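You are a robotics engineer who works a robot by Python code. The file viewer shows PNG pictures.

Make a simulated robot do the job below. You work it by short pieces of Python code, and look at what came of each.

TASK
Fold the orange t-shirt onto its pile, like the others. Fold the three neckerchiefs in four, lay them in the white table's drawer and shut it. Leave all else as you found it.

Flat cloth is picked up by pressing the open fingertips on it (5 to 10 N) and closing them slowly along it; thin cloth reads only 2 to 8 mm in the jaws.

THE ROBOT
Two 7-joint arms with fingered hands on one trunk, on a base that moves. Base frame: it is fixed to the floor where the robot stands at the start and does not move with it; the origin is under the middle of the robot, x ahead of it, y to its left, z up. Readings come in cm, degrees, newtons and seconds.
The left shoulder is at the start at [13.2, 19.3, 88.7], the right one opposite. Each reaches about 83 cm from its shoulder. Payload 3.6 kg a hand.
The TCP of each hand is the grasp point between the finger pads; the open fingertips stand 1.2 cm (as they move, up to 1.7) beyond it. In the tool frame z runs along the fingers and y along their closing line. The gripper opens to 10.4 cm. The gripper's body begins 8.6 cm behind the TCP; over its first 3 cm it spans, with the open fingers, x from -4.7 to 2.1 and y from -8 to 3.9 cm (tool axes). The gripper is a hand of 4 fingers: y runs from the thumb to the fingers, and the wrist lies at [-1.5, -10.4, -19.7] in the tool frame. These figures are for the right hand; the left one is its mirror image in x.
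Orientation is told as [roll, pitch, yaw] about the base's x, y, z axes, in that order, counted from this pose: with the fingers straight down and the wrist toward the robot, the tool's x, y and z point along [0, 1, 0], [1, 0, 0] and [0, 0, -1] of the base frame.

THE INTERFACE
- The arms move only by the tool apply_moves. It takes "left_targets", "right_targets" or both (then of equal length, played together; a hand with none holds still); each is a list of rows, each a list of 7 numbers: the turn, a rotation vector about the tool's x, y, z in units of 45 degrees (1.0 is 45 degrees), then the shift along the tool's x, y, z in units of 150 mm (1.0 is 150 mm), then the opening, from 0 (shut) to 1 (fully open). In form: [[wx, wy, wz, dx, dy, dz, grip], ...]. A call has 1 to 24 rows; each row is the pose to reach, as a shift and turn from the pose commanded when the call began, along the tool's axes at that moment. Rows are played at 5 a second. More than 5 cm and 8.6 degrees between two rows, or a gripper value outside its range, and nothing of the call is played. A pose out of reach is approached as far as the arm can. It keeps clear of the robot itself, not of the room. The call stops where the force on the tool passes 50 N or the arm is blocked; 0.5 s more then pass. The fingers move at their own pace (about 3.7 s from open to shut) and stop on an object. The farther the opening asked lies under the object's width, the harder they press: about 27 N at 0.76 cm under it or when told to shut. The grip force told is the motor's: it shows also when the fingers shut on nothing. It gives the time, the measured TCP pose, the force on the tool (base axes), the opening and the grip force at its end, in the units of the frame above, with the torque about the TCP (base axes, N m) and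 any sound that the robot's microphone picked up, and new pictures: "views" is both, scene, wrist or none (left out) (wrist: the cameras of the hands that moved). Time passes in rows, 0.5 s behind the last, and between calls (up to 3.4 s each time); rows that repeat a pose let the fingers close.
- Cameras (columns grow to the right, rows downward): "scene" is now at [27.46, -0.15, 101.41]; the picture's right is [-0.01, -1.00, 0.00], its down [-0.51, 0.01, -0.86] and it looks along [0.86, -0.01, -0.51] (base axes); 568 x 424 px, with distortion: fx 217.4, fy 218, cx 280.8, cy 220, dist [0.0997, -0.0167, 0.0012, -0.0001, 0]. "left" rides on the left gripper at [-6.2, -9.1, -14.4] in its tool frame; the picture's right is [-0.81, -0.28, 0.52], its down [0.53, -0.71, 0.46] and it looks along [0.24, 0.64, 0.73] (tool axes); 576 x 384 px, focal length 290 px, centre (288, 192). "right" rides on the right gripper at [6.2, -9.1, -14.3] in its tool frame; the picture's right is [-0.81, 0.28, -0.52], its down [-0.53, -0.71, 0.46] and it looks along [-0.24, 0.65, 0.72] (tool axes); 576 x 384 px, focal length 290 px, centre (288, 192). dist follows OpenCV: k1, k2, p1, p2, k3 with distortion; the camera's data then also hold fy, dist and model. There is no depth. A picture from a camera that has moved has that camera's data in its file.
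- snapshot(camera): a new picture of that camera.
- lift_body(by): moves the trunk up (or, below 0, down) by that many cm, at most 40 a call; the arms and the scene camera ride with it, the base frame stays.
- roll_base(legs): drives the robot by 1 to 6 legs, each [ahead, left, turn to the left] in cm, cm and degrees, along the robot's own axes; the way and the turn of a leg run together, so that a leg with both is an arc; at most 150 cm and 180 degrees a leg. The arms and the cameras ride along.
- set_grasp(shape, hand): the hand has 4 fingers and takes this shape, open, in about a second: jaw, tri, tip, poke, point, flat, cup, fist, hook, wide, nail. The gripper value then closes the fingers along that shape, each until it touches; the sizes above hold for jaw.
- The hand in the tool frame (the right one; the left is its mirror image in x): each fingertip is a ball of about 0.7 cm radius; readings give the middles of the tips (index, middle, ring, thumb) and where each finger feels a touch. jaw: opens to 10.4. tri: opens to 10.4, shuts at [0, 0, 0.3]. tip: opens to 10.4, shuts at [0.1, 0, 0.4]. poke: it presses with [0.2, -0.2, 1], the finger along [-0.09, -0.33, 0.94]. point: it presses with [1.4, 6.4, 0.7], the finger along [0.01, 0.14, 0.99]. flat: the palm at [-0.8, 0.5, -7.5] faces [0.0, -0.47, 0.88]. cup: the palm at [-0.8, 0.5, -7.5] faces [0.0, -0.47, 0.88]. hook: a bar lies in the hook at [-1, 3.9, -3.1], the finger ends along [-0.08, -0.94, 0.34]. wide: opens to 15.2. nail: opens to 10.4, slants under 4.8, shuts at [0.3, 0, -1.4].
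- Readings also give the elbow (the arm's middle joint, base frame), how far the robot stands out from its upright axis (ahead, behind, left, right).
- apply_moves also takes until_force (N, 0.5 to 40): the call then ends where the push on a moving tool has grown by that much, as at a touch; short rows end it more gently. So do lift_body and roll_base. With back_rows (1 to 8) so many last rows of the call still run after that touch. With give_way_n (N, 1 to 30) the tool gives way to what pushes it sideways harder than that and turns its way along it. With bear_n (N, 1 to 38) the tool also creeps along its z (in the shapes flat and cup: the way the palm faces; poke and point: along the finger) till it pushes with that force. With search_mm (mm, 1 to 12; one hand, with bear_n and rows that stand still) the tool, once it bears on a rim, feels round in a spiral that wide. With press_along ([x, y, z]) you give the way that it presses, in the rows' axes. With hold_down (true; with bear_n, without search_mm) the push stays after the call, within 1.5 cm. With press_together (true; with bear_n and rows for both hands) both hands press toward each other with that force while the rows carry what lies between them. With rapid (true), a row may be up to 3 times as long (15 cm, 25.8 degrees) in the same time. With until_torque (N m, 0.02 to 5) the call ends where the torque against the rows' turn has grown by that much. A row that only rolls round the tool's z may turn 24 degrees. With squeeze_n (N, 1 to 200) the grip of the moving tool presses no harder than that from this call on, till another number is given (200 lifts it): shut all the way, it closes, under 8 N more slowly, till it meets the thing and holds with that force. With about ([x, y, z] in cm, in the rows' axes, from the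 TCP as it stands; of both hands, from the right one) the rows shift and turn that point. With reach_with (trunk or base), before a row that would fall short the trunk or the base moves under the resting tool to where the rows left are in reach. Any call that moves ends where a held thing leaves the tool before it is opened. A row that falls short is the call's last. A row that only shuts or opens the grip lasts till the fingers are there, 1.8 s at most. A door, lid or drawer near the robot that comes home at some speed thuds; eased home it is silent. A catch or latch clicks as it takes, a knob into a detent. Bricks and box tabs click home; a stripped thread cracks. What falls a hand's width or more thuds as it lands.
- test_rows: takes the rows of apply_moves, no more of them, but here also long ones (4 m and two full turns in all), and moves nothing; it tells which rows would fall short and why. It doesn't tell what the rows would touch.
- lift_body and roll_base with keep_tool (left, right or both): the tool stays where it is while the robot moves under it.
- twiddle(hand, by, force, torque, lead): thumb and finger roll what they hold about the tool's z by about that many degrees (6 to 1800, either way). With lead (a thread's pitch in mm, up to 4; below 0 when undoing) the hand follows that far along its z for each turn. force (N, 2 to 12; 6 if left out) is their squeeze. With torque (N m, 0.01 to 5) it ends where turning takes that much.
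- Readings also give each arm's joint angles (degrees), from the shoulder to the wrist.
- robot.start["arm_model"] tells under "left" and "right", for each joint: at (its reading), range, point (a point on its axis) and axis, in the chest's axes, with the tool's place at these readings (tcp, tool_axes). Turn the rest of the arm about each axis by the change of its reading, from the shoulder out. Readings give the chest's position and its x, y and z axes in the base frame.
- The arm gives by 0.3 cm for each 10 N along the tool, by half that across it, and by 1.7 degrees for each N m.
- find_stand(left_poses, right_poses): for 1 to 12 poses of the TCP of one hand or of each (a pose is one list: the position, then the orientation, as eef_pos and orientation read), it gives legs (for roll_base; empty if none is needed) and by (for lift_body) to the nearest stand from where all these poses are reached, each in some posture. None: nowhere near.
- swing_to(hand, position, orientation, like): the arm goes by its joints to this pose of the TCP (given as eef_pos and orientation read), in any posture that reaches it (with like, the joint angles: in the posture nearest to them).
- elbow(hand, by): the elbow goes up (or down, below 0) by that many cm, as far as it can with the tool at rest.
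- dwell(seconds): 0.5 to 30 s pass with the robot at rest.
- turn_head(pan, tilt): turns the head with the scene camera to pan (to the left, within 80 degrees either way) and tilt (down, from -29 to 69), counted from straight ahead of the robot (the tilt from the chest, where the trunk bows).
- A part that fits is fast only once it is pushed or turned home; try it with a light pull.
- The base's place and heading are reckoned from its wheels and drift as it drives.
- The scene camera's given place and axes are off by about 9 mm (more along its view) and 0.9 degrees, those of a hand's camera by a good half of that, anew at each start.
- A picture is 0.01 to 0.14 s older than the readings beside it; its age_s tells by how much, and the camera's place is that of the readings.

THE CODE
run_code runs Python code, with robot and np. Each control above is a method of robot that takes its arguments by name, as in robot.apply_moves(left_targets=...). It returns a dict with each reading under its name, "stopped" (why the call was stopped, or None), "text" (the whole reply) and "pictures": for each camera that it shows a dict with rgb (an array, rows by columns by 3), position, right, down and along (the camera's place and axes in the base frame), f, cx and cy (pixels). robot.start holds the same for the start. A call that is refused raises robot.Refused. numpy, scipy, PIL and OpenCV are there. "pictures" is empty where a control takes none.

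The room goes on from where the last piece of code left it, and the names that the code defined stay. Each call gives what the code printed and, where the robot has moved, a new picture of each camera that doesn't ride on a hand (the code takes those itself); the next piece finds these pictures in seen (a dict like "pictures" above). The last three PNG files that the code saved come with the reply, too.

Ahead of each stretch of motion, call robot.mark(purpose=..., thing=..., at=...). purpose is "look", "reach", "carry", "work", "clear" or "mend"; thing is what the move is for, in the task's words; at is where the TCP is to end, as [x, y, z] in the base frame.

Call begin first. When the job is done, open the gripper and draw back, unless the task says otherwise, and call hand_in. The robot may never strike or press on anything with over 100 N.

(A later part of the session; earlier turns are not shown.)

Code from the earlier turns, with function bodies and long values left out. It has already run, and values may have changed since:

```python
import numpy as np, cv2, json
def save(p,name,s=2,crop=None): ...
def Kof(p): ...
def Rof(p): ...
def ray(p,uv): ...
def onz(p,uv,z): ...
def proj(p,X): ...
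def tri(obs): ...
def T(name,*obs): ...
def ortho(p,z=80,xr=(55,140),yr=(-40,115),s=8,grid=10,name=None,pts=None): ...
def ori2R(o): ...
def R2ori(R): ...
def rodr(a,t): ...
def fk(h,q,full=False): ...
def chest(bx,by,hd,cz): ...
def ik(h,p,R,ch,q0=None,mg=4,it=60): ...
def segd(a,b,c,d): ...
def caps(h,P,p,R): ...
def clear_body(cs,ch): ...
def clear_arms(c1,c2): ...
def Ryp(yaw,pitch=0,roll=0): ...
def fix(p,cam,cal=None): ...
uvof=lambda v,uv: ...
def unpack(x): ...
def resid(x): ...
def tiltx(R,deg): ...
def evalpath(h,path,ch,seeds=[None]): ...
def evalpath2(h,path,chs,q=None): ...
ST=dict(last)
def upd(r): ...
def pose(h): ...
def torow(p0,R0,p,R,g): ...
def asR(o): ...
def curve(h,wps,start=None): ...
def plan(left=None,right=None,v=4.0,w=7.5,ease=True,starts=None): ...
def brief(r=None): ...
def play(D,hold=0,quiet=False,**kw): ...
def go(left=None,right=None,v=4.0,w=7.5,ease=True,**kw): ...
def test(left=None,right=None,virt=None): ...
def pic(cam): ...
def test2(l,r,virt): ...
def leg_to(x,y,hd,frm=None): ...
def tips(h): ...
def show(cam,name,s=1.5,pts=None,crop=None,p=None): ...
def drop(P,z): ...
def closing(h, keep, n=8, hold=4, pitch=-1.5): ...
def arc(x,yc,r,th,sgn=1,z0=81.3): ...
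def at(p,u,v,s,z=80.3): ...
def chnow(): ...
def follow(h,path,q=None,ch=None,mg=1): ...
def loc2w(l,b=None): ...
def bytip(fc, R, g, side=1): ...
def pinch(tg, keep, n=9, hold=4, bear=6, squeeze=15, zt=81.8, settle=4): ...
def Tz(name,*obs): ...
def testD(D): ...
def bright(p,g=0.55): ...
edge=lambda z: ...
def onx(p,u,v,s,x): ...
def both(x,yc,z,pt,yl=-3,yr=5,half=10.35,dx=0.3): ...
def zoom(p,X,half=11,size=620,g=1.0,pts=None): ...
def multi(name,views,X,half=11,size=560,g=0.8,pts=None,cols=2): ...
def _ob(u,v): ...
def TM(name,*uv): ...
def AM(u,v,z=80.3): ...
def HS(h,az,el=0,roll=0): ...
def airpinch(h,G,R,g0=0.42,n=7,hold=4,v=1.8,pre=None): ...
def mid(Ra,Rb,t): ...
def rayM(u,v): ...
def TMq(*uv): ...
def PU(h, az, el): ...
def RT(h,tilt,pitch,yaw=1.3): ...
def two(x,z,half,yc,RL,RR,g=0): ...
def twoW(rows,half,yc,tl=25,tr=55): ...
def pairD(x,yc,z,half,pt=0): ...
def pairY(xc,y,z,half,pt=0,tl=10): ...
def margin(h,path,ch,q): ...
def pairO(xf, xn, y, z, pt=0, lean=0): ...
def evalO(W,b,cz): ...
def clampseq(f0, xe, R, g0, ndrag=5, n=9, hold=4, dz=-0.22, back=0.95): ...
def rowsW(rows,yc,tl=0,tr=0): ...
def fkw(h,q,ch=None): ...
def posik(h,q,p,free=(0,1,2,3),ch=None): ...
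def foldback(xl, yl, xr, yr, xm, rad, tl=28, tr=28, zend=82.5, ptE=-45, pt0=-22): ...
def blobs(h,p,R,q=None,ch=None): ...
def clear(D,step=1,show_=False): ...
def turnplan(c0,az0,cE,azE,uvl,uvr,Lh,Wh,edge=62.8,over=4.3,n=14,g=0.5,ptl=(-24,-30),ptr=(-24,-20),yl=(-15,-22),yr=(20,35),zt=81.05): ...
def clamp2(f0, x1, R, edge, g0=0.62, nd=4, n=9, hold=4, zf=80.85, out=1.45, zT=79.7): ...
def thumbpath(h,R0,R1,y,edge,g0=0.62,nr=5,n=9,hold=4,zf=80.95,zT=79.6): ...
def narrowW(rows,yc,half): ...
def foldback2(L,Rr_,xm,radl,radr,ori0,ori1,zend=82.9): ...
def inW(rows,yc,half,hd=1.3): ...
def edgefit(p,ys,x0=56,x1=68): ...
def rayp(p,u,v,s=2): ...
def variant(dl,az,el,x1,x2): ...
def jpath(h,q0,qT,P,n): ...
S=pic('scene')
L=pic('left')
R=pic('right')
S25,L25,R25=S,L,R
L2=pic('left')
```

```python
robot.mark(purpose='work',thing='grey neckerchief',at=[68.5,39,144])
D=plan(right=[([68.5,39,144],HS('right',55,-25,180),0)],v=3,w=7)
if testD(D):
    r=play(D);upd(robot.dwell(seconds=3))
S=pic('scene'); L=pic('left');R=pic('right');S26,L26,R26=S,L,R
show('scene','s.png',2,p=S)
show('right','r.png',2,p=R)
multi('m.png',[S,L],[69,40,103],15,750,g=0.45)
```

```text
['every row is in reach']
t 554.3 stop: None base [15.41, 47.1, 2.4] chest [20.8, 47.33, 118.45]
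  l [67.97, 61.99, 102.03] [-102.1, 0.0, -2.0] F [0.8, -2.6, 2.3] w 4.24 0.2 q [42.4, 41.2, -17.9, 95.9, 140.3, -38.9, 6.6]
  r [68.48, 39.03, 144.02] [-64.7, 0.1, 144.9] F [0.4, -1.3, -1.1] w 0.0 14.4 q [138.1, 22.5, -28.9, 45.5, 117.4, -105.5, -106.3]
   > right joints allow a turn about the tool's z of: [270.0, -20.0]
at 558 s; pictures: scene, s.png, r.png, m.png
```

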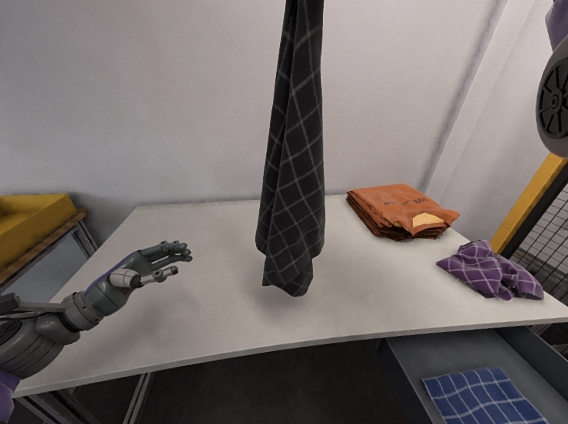

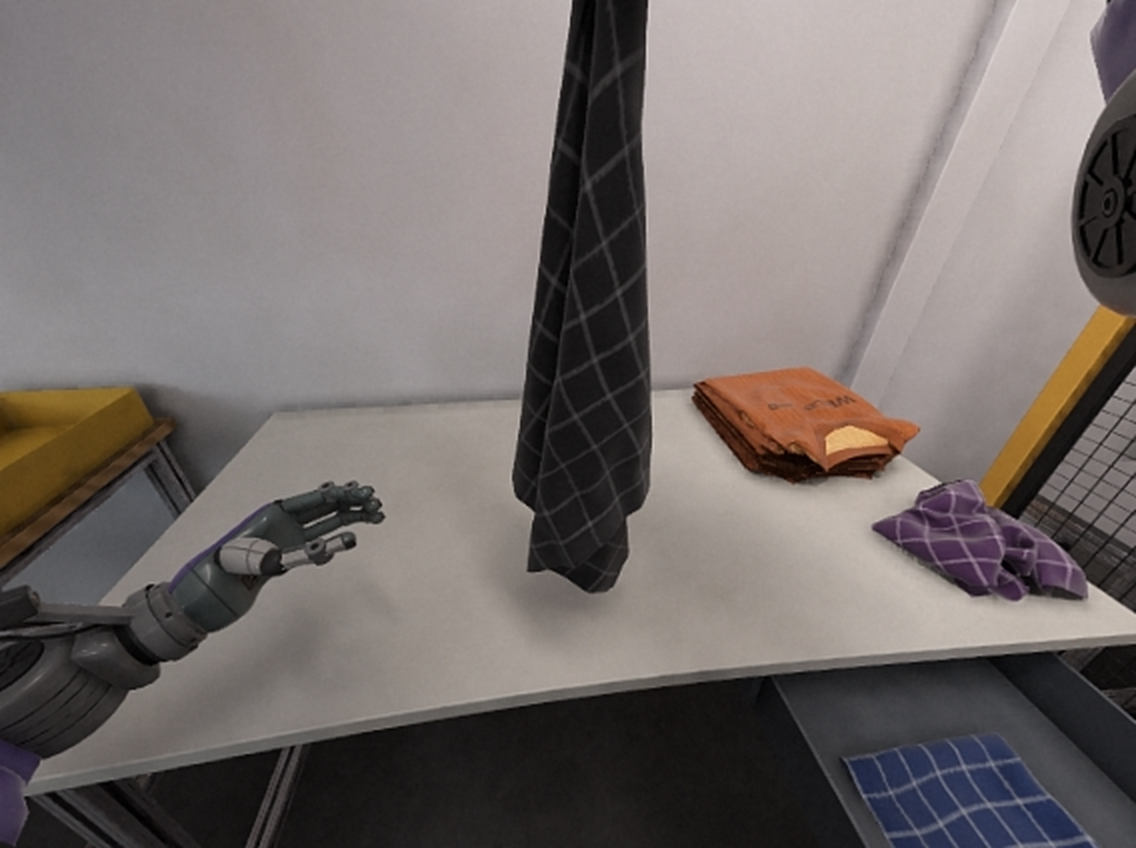

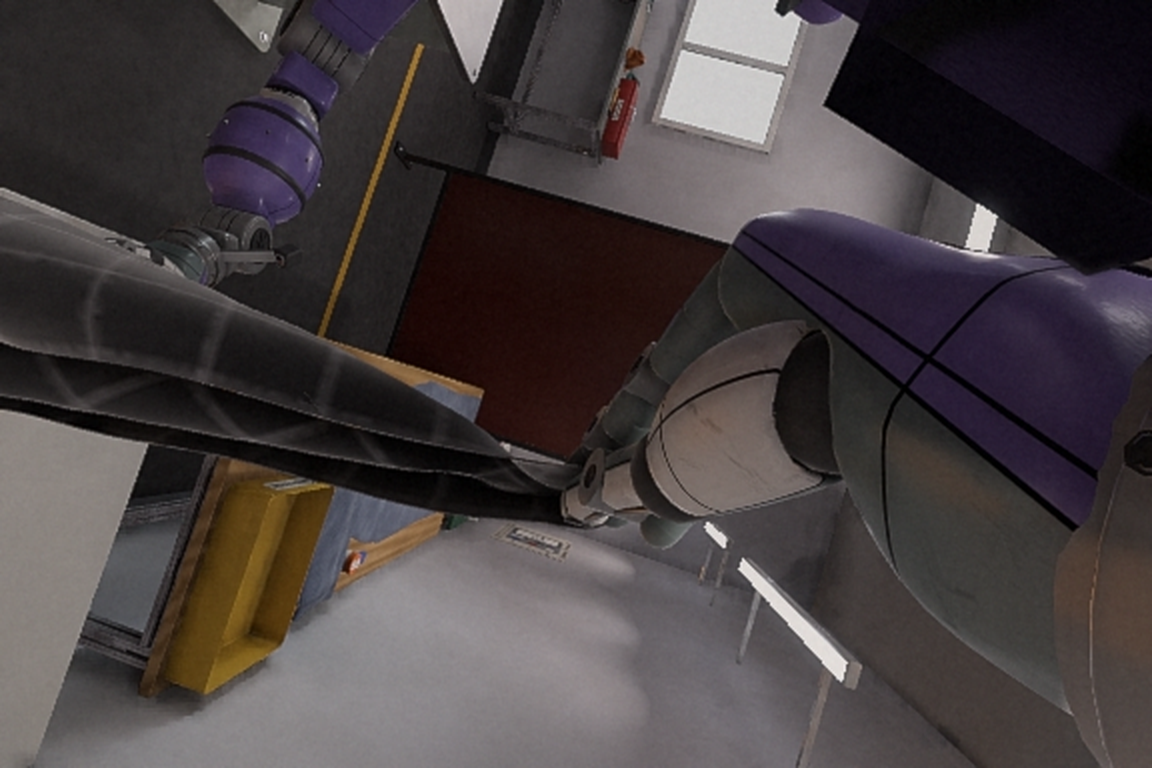

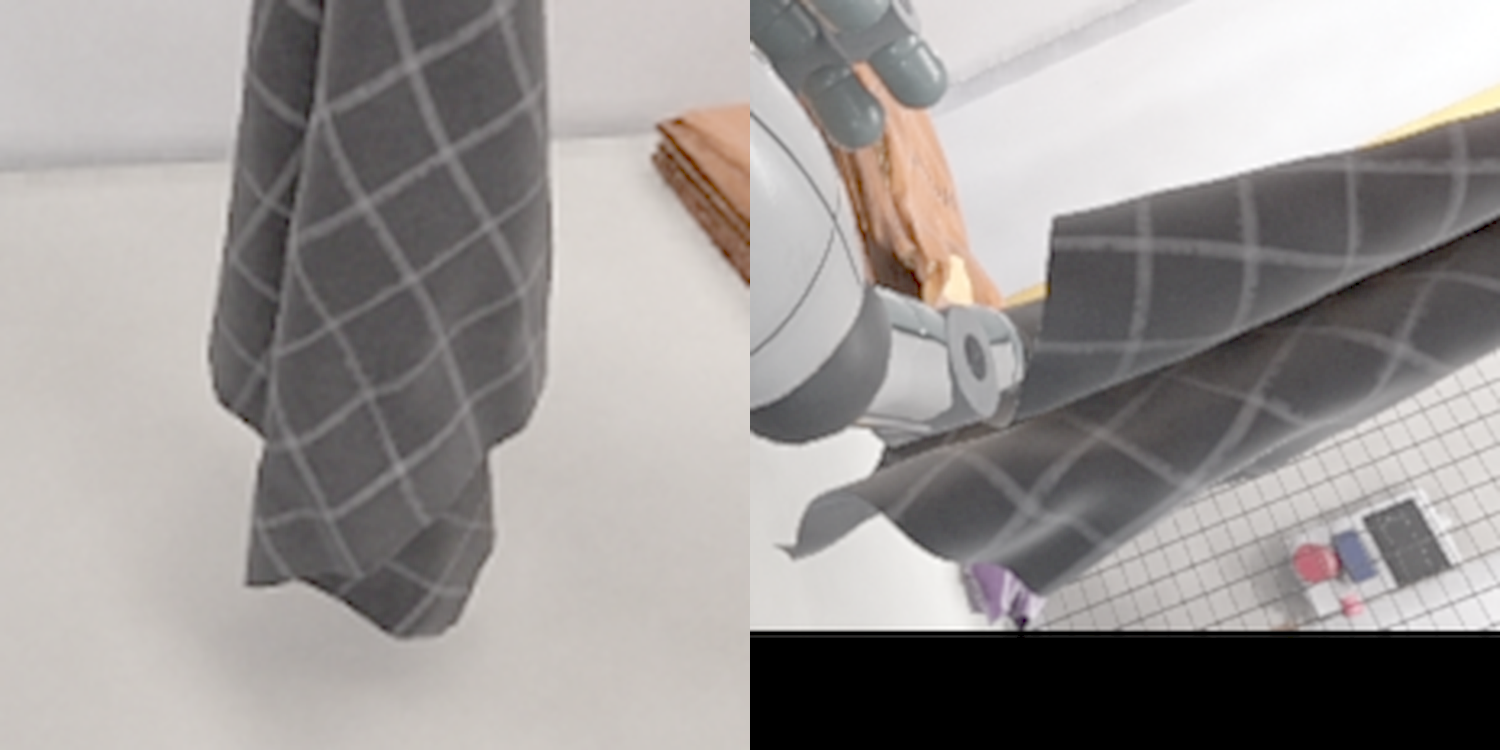

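```python
Wr=[([60.5,40,144],HS('right',90,-12,180),0)];Wl=[([71,55,102],HS('left',-108,12),0.36)]
D=plan(Wl,Wr,v=1.6,w=5)
follow('right',Wr);follow('left',Wl)
robot.mark(purpose='reach',thing='grey neckerchief second corner',at=[71,55,102])
if testD(D):
    r=play(D);upd(robot.dwell(seconds=3))
S=pic('scene'); L=pic('left');R=pic('right');S27,L27,R27=S,L,R
show('scene','s.png',2,p=S)
show('left','l.png',2,p=L)
multi('m.png',[S,L],[62,41,103],13,750,g=0.45)
```

```text
r [ 60.5  40.  144. ] [ 133.   21.  -31.   44.  149. -114. -119.] e0.0 elb [ 52.  20. 128.]
l [ 71  55 102] [ 61.  31. -30.  77. 139. -55.   7.] e0.0 elb [39. 82. 96.]
['every row is in reach']
t 560.0 stop: None base [15.41, 47.1, 2.4] chest [20.81, 47.33, 118.43]
  l [70.98, 54.96, 101.98] [-102.3, -0.2, -18.2] F [0.7, -2.4, 1.8] w 3.91 0.1 q [60.8, 29.9, -28.8, 76.2, 137.4, -55.7, 7.5]
  r [60.54, 39.96, 143.94] [-78.1, 0.0, 179.9] F [-0.9, -2.8, -1.1] w 0.0 15.1 q [132.4, 19.3, -26.2, 44.3, 145.5, -115.2, -117.3]
   > left joints allow a turn about the tool's z of: [60.0, -110.0]
   > right joints allow a turn about the tool's z of: [290.0, 0.0]
at 563 s; pictures: scene, s.png, l.png, m.png
```

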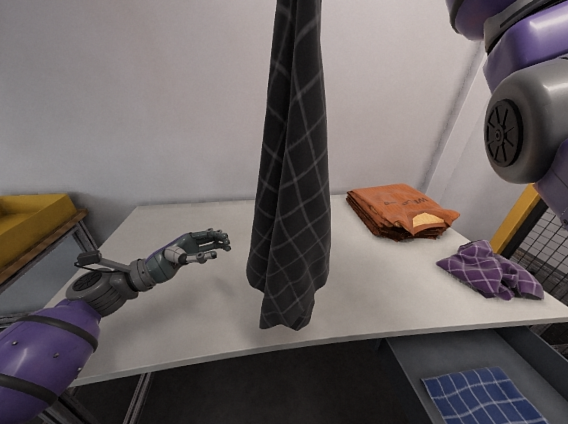

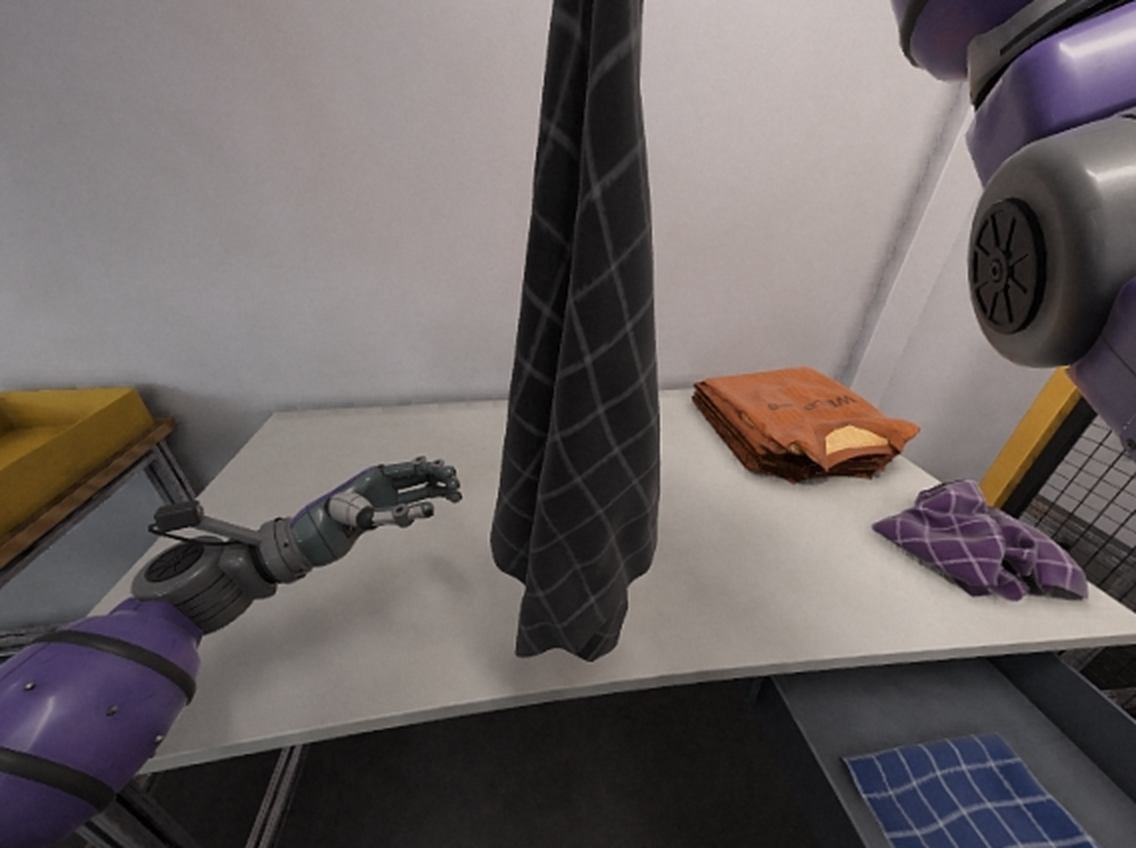

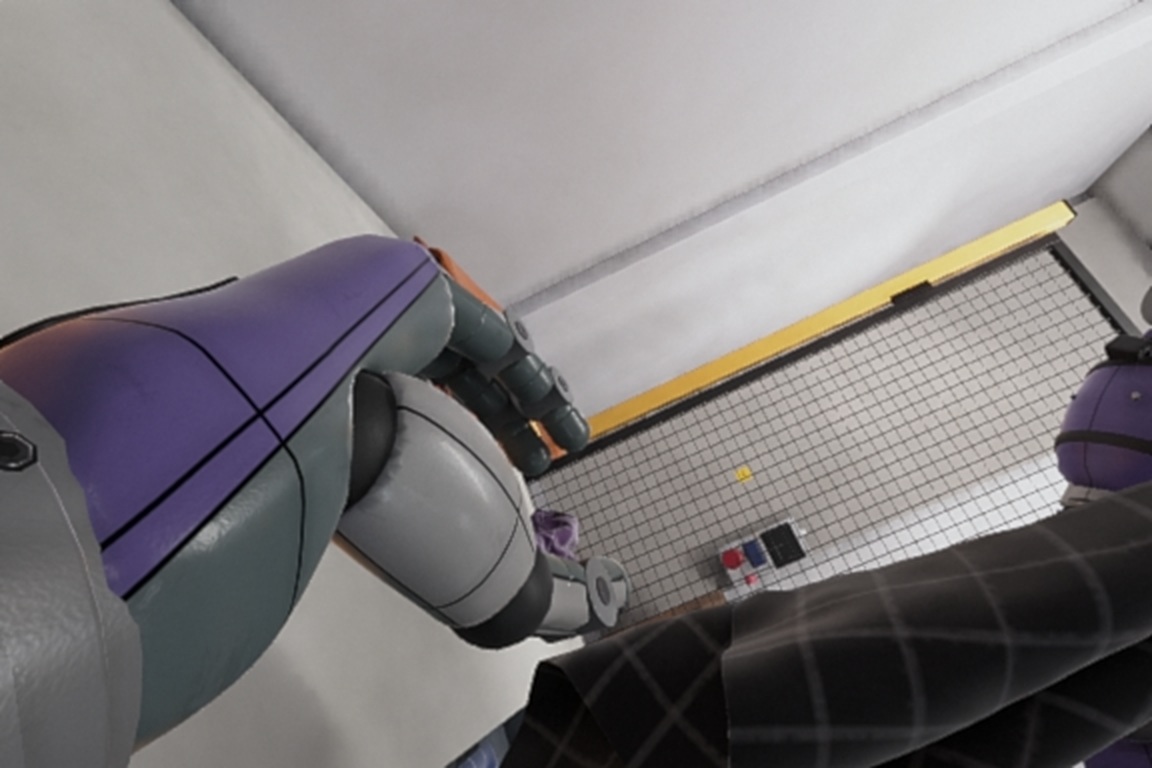

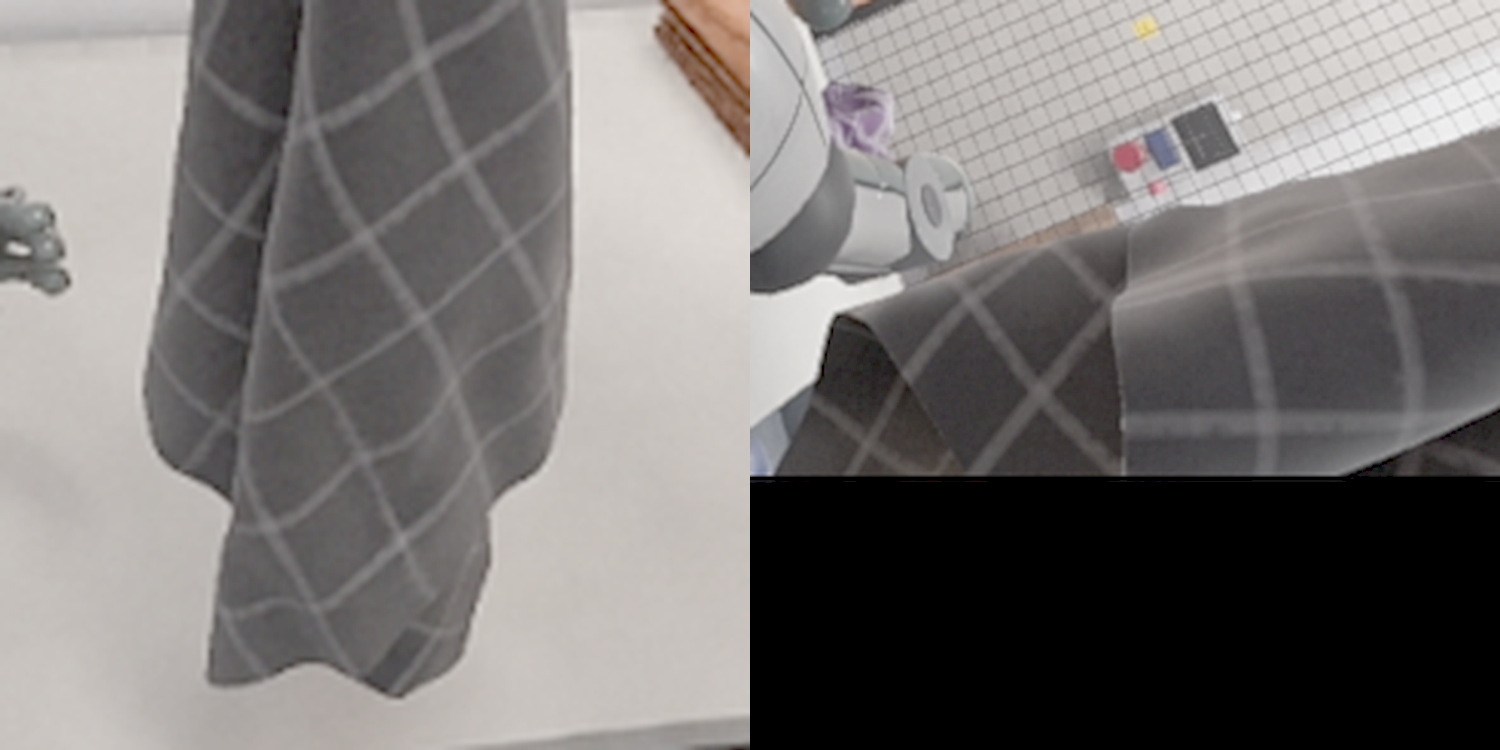

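```python
Re=Ryp(-28,-48)@rodr([0,0,1],np.radians(40))
if Re[2,0]<0: Re=Ryp(-28,-48)@rodr([0,0,1],np.radians(-40))
print(Re.round(2))
Wr=[([66,40,144],HS('right',55,-30,180),0),([72,39,144],Ryp(25,-42),0),([76,33,144],Re,0)]
Rl=pose('left')[1];Rle=HS('left',-58,10)
Wl=[([69,57,102],mid(Rl,Rle,.25),0.36),([66,55,101.5],mid(Rl,Rle,.7),0.36),([64,51,101],Rle,0.36)]
D=plan(Wl,Wr,v=3,w=8);print(len(D['left']));testD(D)
follow('right',[(x[0].round(1),x[1]) for x in D['right'][::4]+D['right'][-1:]]);follow('left',Wl)
```

```text
[[ 0.74  0.15  0.66]
 [ 0.47 -0.81 -0.35]
 [ 0.48  0.57 -0.67]]
31
['right hand would fall short: row 22 (row 22: the arm is stretched; short by 0.5 cm and 215.0 degrees; another posture of the arm reaches the last pose; with reach_with the robot looks for a place from which the rows are in reach)']
r [ 61.2  40.  144. ] [ 133.   20.  -27.   44.  143. -114. -116.] e0.0 elb [ 52.  20. 128.]
r [ 65.7  40.  144. ] [ 140.   25.  -38.   49.  128. -104. -103.] e0.0 elb [ 50.  17. 131.]
r [ 68.   39.9 144. ] [134.  35. -40.  69. 123. -80. -75.] e0.0 elb [ 49.  13. 127.]
r [ 69.6  39.7 144. ] [135.  44. -48.  86. 108. -58. -37.] e0.0 elb [ 47.   9. 126.]
r [ 71.   39.3 144. ] [144.  46. -61.  94.  84. -56.  11.] e0.0 elb [ 45.   8. 129.]
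r [ 72.5  38.7 144. ] [151.  41. -69.  97.  63. -72.  51.] e0.0 elb [ 45.  11. 132.]
r [ 74.   36.9 144. ] [155.  32. -77.  96.  44. -95.  79.] e0.0 elb [ 46.  15. 135.]
r [ 75.5  34.1 144. ] [ 157.   18.  -85.   78.   35. -114.   94.] e0.0 elb [ 47.  22. 137.]
r [ 76.  33. 144.] [ 164.   12.  -99.   67.   46. -114.  104.] e0.0 elb [ 45.  25. 140.]
l [ 69  57 102] [ 48.  37. -24.  94. 136. -38.   9.] e0.0 elb [33. 85. 94.]
l [ 66.   55.  101.5] [ 37.  44. -32. 119. 126.   5.  12.] e0.0 elb [27. 87. 95.]
l [ 64  51 101] [ 39.  39. -48. 127. 127.  36.  -2.] e0.0 elb [28. 85. 93.]
at 564 s; pictures: scene
```

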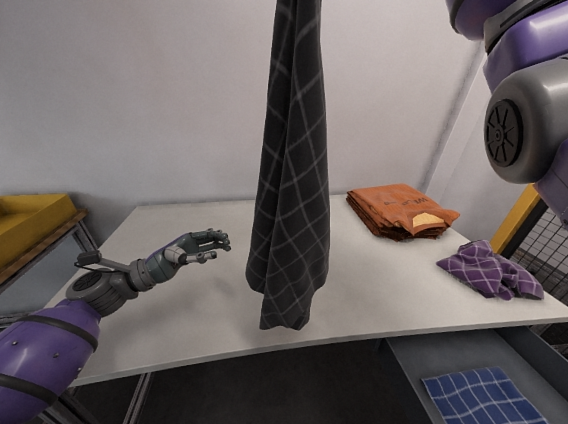

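```python
Re=Ryp(-28,-62)@rodr([0,0,1],np.radians(40))
if Re[2,0]<0: Re=Ryp(-28,-62)@rodr([0,0,1],np.radians(-40))
Wr=[([66,40,144],HS('right',55,-30,180),0),([72,38,144],Ryp(22,-48),0),([76,33,144],Re,0)]
Rle=HS('left',-72,10)
Wl=[([69,57,102],mid(Rl,Rle,.25),0.36),([66,56,101.5],mid(Rl,Rle,.7),0.36),([64,53,101],Rle,0.36)]
D=plan(Wl,Wr,v=3,w=8);print(len(D['left']))
follow('right',[(x[0].round(1),x[1]) for x in D['right'][::6]+D['right'][-1:]])
robot.mark(purpose='work',thing='grey neckerchief',at=[76,33,144])
if testD({h:x[:18] for h,x in D.items()}):
    r=play(D);upd(robot.dwell(seconds=4))
S=pic('scene'); L=pic('left');R=pic('right');S28,L28,R28=S,L,R
show('scene','s.png',2,p=S)
show('right','r.png',2,p=R)
multi('m.png',[S,L],[76,33,103],14,750,g=0.45)
```

```text
31
r [ 61.2  40.  144. ] [ 133.   20.  -27.   44.  144. -114. -116.] e0.0 elb [ 52.  20. 128.]
r [ 66.9  40.  144. ] [137.  30. -39.  59. 126. -93. -92.] e0.0 elb [ 49.  15. 129.]
r [ 69.5  39.4 144. ] [132.  46. -47.  89. 110. -55. -40.] e0.0 elb [ 46.   8. 125.]
r [ 71.6  38.2 144. ] [145.  48. -63. 100.  69. -59.  34.] e0.0 elb [ 44.   8. 129.]
r [ 73.9  36.2 144. ] [148.  35. -72. 105.  30. -94.  80.] e0.0 elb [ 47.  13. 132.]
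r [ 76.  33. 144.] [ 165.   15. -105.   80.   39. -114.  116.] e0.0 elb [ 45.  24. 140.]
r [ 76.  33. 144.] [ 165.   15. -105.   80.   39. -114.  116.] e0.0 elb [ 45.  24. 140.]
['every row is in reach']
t 571.4 stop: None base [15.41, 47.1, 2.4] chest [20.8, 47.32, 118.48]
  l [63.97, 53.05, 101.04] [-100.3, -0.1, 18.0] F [0.2, -2.7, 3.2] w 3.91 0.0 q [35.3, 43.8, -36.2, 122.5, 126.1, 10.6, 8.2]
  r [75.95, 32.94, 143.96] [50.4, -42.4, -89.2] F [1.8, 0.5, -1.2] w 0.0 14.8 q [163.4, 15.2, -103.6, 79.6, 37.5, -115.1, 114.7]
   > left joints allow a turn about the tool's z of: [190.0, -30.0]
   > right joints allow a turn about the tool's z of: [60.0, -190.0]
at 576 s; pictures: scene, s.png, r.png, m.png
```

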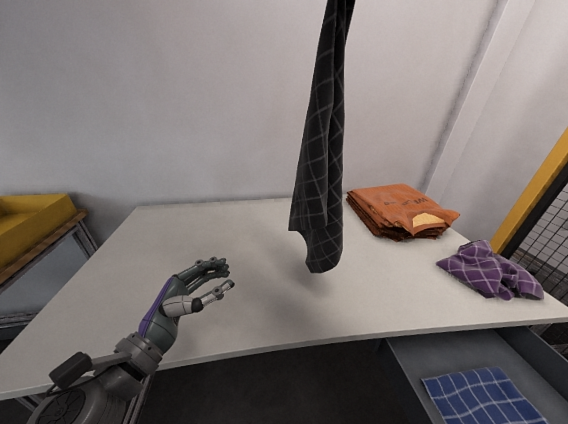

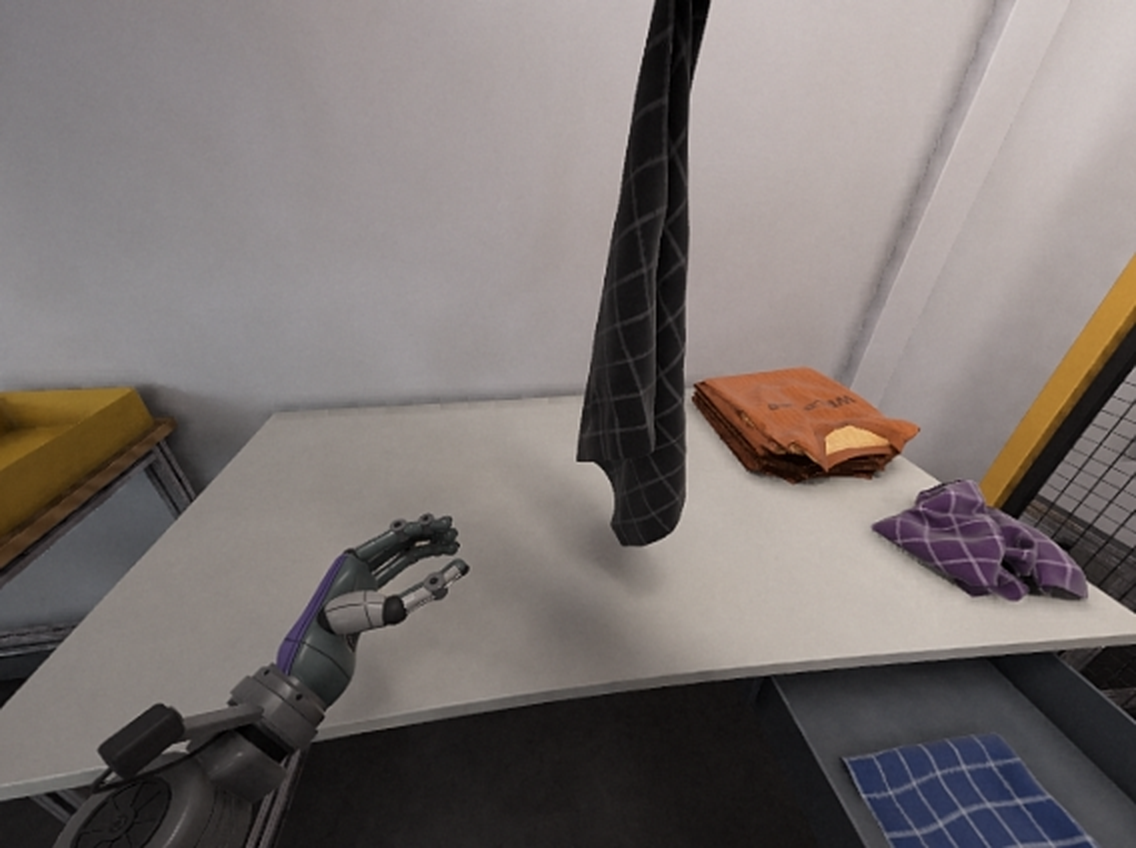

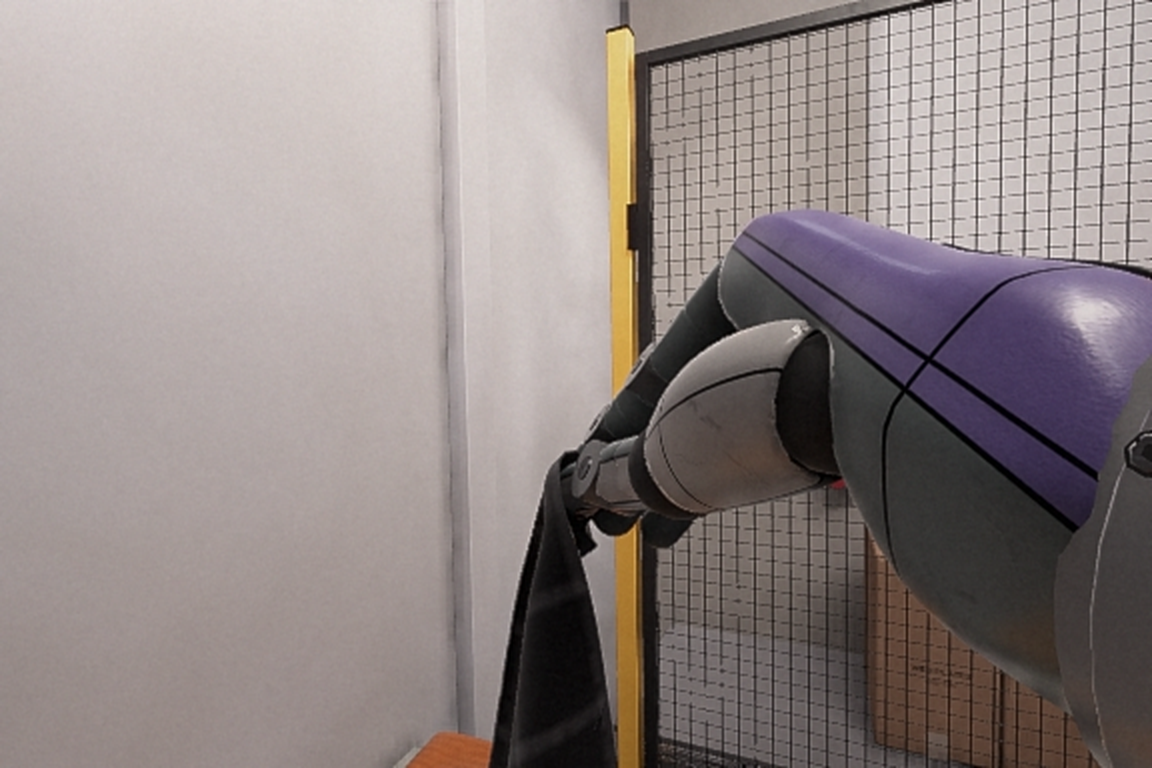

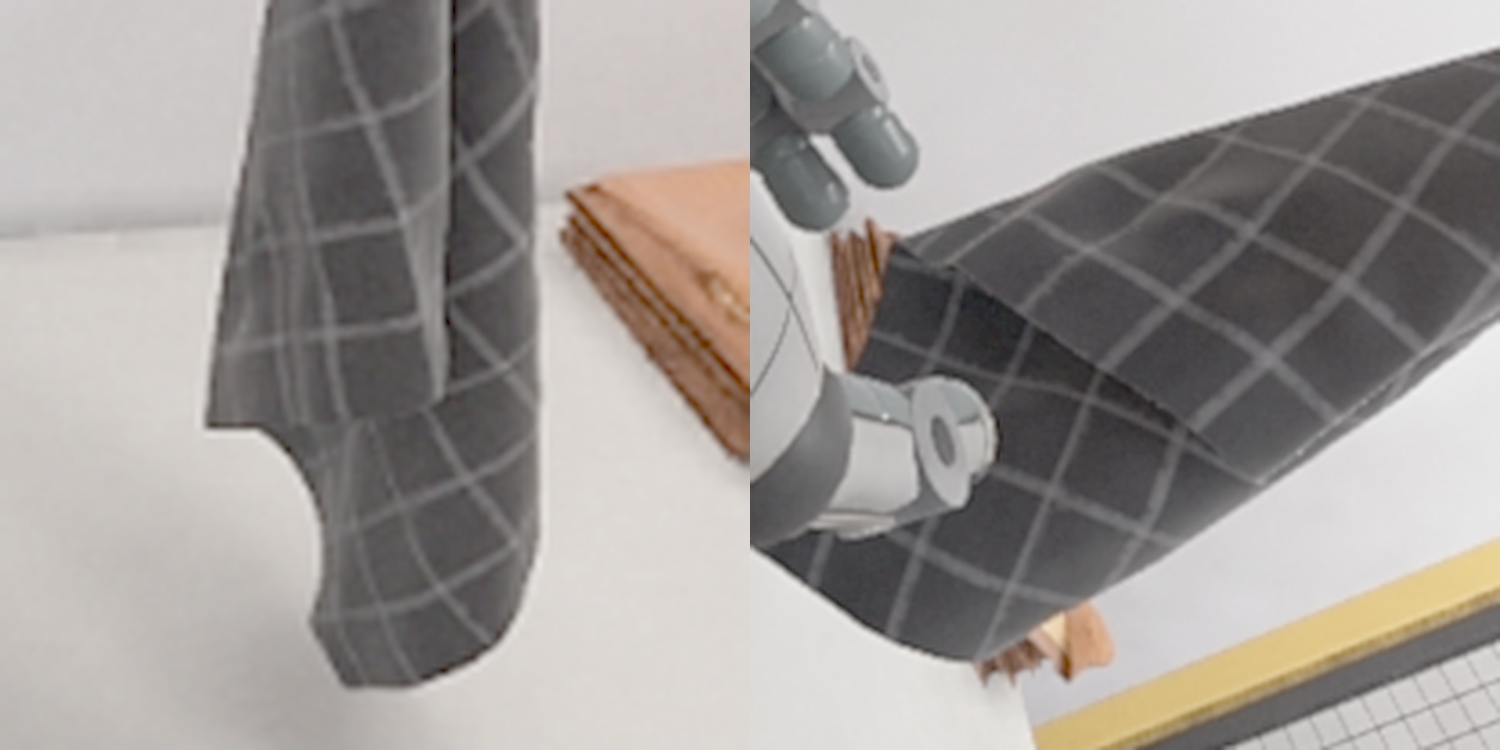

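```python
S=pic('scene'); L=pic('left');R=pic('right')
multi('m2.png',[R],pose('right')[0]-[0,0,1],4,600,g=0.45,cols=1)
multi('m.png',[S,L],[73,34,105],8,750,g=0.45)
```

```text
at 576 s; pictures: m2.png, m.png
```

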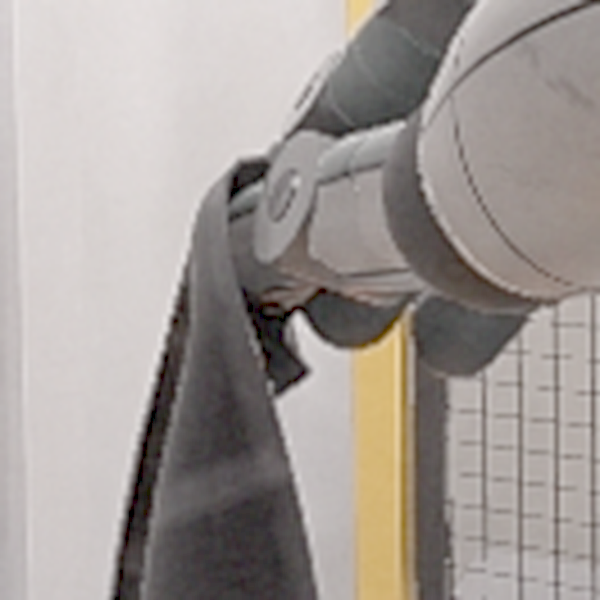

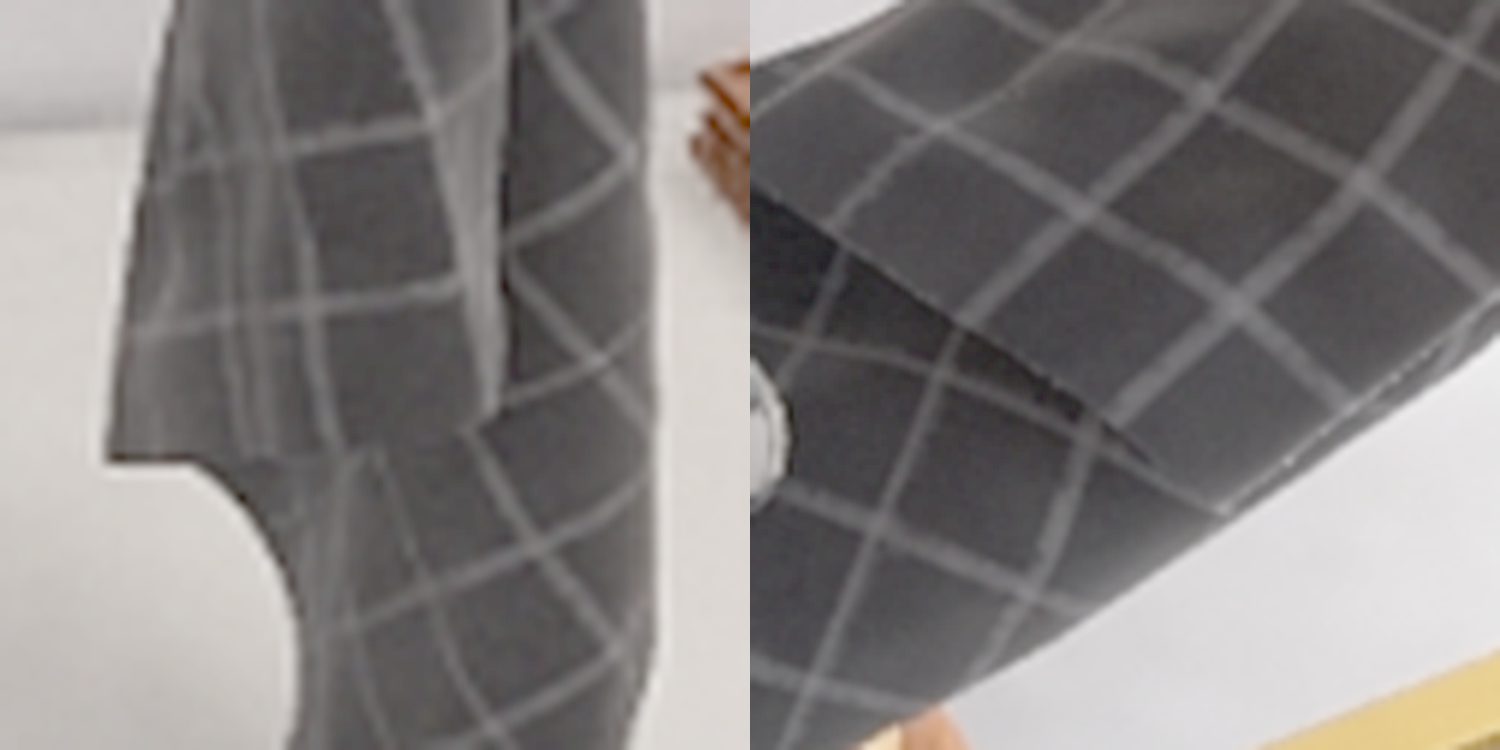

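```python
TM('ridge bottom',(492,408),(1225,513))
TM('ridge row1',(460,283),(1350,405))
TM('ridge row2',(437,120),(1495,292))
TM('l2 bottom',(335,445),(1118,418))
TM('l2 row1',(310,305),(1238,305))
TM('l2 row2',(288,147),(1362,180))
TM('l3 bottom',(265,455),(965,315))
TM('l4 bottom',(240,450),(835,222))
TM('inner a',(425,585),(1030,592))
TM('inner a2',(425,585),(882,528))
TM('inner b',(378,458),(1088,430))
TM('inner b2',(378,458),(940,370))
TM('inner c',(538,548),(1030,592))
TM('inner d',(470,432),(1088,430))
```

```text
ridge bottom [ 70.79  32.32 105.62] [0.18 0.18]
ridge row1 [ 71.13  33.29 108.59] [0.04 0.04]
ridge row2 [ 71.64  33.98 111.98] [0.02 0.02]
l2 bottom [ 71.47  35.39 104.51] [0.11 0.11]
l2 row1 [ 72.27  35.97 107.51] [0.1 0.1]
l2 row2 [ 73.31  36.46 110.7 ] [0.04 0.04]
l3 bottom [ 74.28  36.28 102.54] [0.03 0.03]
l4 bottom [ 77.86  36.21 100.49] [0.29 0.29]
inner a [ 70.16  33.5  101.58] [0.2 0.2]
inner a2 [73.41 32.4  99.  ] [0.17 0.17]
inner b [ 72.13  34.31 103.79] [0.01 0.01]
inner b2 [ 75.63  33.27 101.34] [0.05 0.05]
inner c [ 71.86  30.53 101.21] [0.07 0.07]
inner d [ 73.54  31.99 103.58] [0.23 0.23]
at 576 s; pictures: none, as the robot has not moved
```

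```python
print(ST['right_fingertips'],ST['right_width'])
def UPL(ny,lean,stop):
    # left hand from below: fingers toward azimuth ny, leaning in the pinch plane and toward the thumb side
    a=np.radians(ny);y0=np.array([np.cos(a),np.sin(a),0]);t=np.array([-np.sin(a),np.cos(a),0])
    z=np.array([0,0,1.])+np.tan(np.radians(lean))*t-np.tan(np.radians(stop))*y0;z/=np.linalg.norm(z)
    y=y0-z*(y0@z);y/=np.linalg.norm(y);return np.c_[np.cross(y,z),y,z]
Rg=UPL(-140,25,10);print(Rg.round(2))
pr,Rr0=pose('right');ch=chest(15.41,47.1,2.4,128.4);print(ch[0],chnow()[0])
qR=np.array(ST['right_joint angles']);qL=np.array(ST['left_joint angles'])
for d in ([-6,9,10],[-4,10,10],[-8,6,10],[-5,7,9]):
    q,e,P=ik('right',pr+d,Rr0,ch,qR,mg=1);print(d,'R',q.round(0),'%.1f'%e)
    G=np.array([71.7,31.9,107.3])+d
    for pp in (G-[0,0,5],G):
        for q0 in ([40,20,-20,80,30,65,-110],[40,20,-20,80,-140,-65,70]):
            q,e,P=ik('left',pp,Rg,ch,q0,mg=2);print('   L',q.round(0),'%.1f'%e,'elb',P[3].round(0),'wr',P[5].round(0))
```

```text
[[0.11, 0.61, 0.45], [-1.08, -0.56, 0.21], [-2.71, -0.02, 0.12], [0.21, -0.19, 0.41]] 0.0
[[-0.58 -0.71  0.39]
 [ 0.69 -0.69 -0.22]
 [ 0.42  0.14  0.89]]
[ 20.31  47.31 128.4 ] [ 20.8   47.32 118.48]
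[-6, 9, 10] R [ 169.   -0. -115.   76.   61. -114.  124.] 1.1
   L [ 60.   6. -60.  52.   5.  89. -76.] 0.0 elb [ 42.  68. 104.] wr [65. 53. 94.]
   L [  66.    9.  -75.   52. -161.  -90.   98.] 0.0 elb [ 44.  69. 106.] wr [65. 53. 94.]
   L [ 61.  11. -60.  65.   7.  79. -74.] 0.0 elb [ 42.  71. 105.] wr [65. 53. 99.]
   L [  66.   13.  -71.   66. -162.  -80.   99.] 0.0 elb [ 44.  72. 107.] wr [65. 53. 99.]
[-4, 10, 10] R [ 167.   -3. -116.   71.   60. -114.  124.] 0.0
   L [ 63.   4. -59.  44.   6.  93. -73.] 0.0 elb [ 43.  67. 105.] wr [67. 54. 94.]
   L [  68.    6.  -73.   44. -161.  -94.  101.] 0.0 elb [ 45.  68. 107.] wr [67. 54. 94.]
   L [ 63.  10. -59.  59.   8.  82. -72.] 0.0 elb [ 43.  70. 106.] wr [67. 54. 99.]
   L [  68.   12.  -70.   60. -162.  -83.  102.] 0.0 elb [ 45.  71. 107.] wr [67. 54. 99.]
[-8, 6, 10] R [ 169.    9. -111.   86.   57. -114.  124.] 3.0
   L [ 58.   5. -62.  56.   4.  85. -79.] 0.0 elb [ 41.  67. 104.] wr [63. 50. 94.]
   L [  65.    7.  -77.   56. -161.  -86.   94.] 0.0 elb [ 43.  69. 106.] wr [63. 50. 94.]
   L [ 59.   9. -61.  69.   7.  75. -78.] 0.0 elb [ 42.  70. 104.] wr [63. 50. 99.]
   L [  65.   12.  -73.   69. -161.  -76.   95.] 0.0 elb [ 44.  71. 106.] wr [63. 50. 99.]
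[-5, 7, 9] R [ 169.    3. -117.   81.   60. -114.  127.] 0.4
   L [ 62.  -0. -61.  40.   5.  94. -76.] 0.0 elb [ 43.  65. 105.] wr [66. 51. 93.]
   L [  67.    2.  -75.   41. -161.  -95.   98.] 0.0 elb [ 45.  66. 107.] wr [66. 51. 93.]
   L [ 63.   6. -61.  57.   7.  82. -75.] 0.0 elb [ 43.  68. 105.] wr [66. 51. 98.]
   L [  68.    8.  -72.   57. -162.  -83.   99.] 0.0 elb [ 45.  69. 107.] wr [66. 51. 98.]
at 576 s; pictures: none, as the robot has not moved
```

```python
robot.mark(purpose='reach',thing='grey neckerchief second corner',at=[67.7,41,117.3])
r=upd(robot.lift_body(by=10));brief(r)
pr,Rr0=pose('right');pl,Rl=pose('left');qL=np.array(ST['left_joint angles'])
d=np.array([72,42,154.])-pr
G=np.array([71.7,31.9,107.3])+(np.array([72,42,154.])-[75.95,32.94,143.96]);Rg=UPL(-135,25,10);pre=G+[-3,3,-7]
qT,e,_=ik('left',pre,Rg,chnow(),[60,6,-60,52,5,89,-76],mg=2);print(pre,qT.round(0),e)
JP=jpath('left',qL,qT,lambda t:pl+(pre-pl)*np.array([t,t**2.5,t])+np.array([-2,5,0])*np.sin(np.pi*t),6)
for p,R_,q in JP: print(p.round(1),'z',R_[:,2].round(2),'y',R_[:,1].round(2),q.round(0))
D=plan([(p,R_,0.33) for p,R_,q in JP],[(pr+d*min(1,(i+1)/3),Rr0,0) for i in range(6)],v=3,w=8);print(len(D['left']))
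testD({h:x[:20] for h,x in D.items()})
```

```text
t 577.3 stop: None base [15.42, 47.1, 2.4] chest [16.48, 47.15, 129.12]
  l [64.05, 53.05, 110.87] [-99.9, 0.0, 18.0] F [0.0, -2.7, 3.0] w 3.91 0.1 q [31.3, 43.4, -43.3, 113.0, 108.5, 10.7, 29.9]
  r [76.11, 33.01, 153.77] [49.8, -42.5, -88.5] F [1.0, 0.1, -1.3] w 0.0 15.0 q [128.7, 12.1, -77.0, 70.2, 4.7, -114.9, 96.2]
[ 64.75  43.96 110.34] [ 55.   3. -60.  35.   7.  98. -77.] 0.011014671159868832
[ 63.2  55.5 110.8] z [ 0.51 -0.86 -0.02] y [0.75 0.43 0.5 ] [ 28.  46. -45. 115.  92.  25.  12.]
[ 62.6  56.8 110.7] z [ 0.74 -0.67 -0.04] y [0.38 0.37 0.85] [ 26.  44. -47. 113.  75.  40.  -6.]
[ 62.4  56.4 110.6] z [ 0.9  -0.42  0.1 ] y [-0.04  0.15  0.99] [ 27.  37. -51. 104.  58.  55. -24.]
[ 62.8  54.1 110.5] z [ 0.91 -0.2   0.38] y [-0.41 -0.17  0.9 ] [ 33.  28. -54.  88.  41.  69. -42.]
[ 63.6  49.8 110.4] z [ 0.72 -0.1   0.68] y [-0.63 -0.52  0.58] [ 42.  17. -58.  66.  24.  84. -59.]
[ 64.7  44.  110.3] z [ 0.41 -0.18  0.89] y [-0.65 -0.75  0.14] [ 55.   3. -60.  35.   7.  98. -77.]
26
['every row is in reach']
at 578 s; pictures: scene
```

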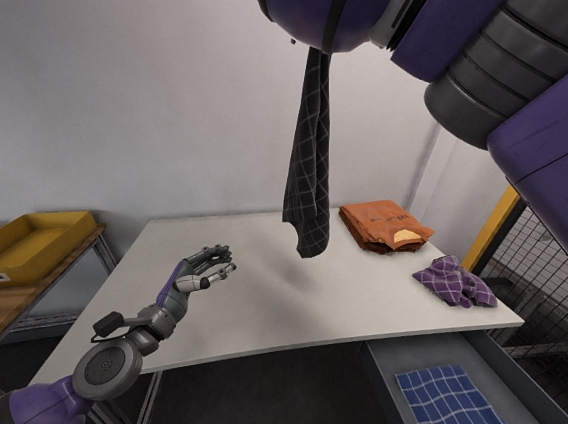

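```python
pR=np.array([69,42.5,154.]);d=pR-pr
G=np.array([71.7,31.9,107.3])+(pR-[75.95,32.94,143.96]);pre=G+[-3.5,3,-7]
qT,e,_=ik('left',pre,Rg,chnow(),[60,6,-60,52,5,89,-76],mg=2);print(pre,qT.round(0),e)
JP=jpath('left',qL,qT,lambda t:pl+(pre-pl)*np.array([t,t**2.5,t])+np.array([-1,4,0])*np.sin(np.pi*t),6)
D=plan([(p,R_,0.33) for p,R_,q in JP],[(pr+d*min(1,(i+1)/3),Rr0,0) for i in range(6)],v=3,w=8);print(len(D['left']))
if testD({h:x[:20] for h,x in D.items()}):
    r=play(D);upd(robot.dwell(seconds=2))
S=pic('scene'); L=pic('left');R=pic('right');S29,L29,R29=S,L,R
show('scene','s.png',2,p=S)
multi('m.png',[S,L],G+[0,1,-3],9,750,g=0.45,pts=[G]+list(tips('left')))
```

```text
[ 61.25  44.46 110.34] [ 49.  11. -60.  53.   6.  91. -80.] 0.0010359083679233887
26
['every row is in reach']
t 587.2 stop: None base [15.41, 47.1, 2.4] chest [16.43, 47.15, 129.09]
  l [61.26, 44.43, 110.38] [154.9, -8.4, -131.0] F [-0.6, -1.0, 2.9] w 3.58 0.1 q [46.1, 8.5, -52.2, 53.1, -0.6, 90.5, -76.5]
  r [69.0, 42.5, 154.02] [50.0, -42.5, -88.7] F [1.1, 0.0, -0.7] w 0.0 15.4 q [156.8, -1.9, -113.4, 71.4, 55.4, -115.0, 123.2]
   > left joints allow a turn about the tool's z of: [90.0, -20.0]
   > right joints allow a turn about the tool's z of: [20.0, -190.0]
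at 589 s; pictures: scene, s.png, m.png
```

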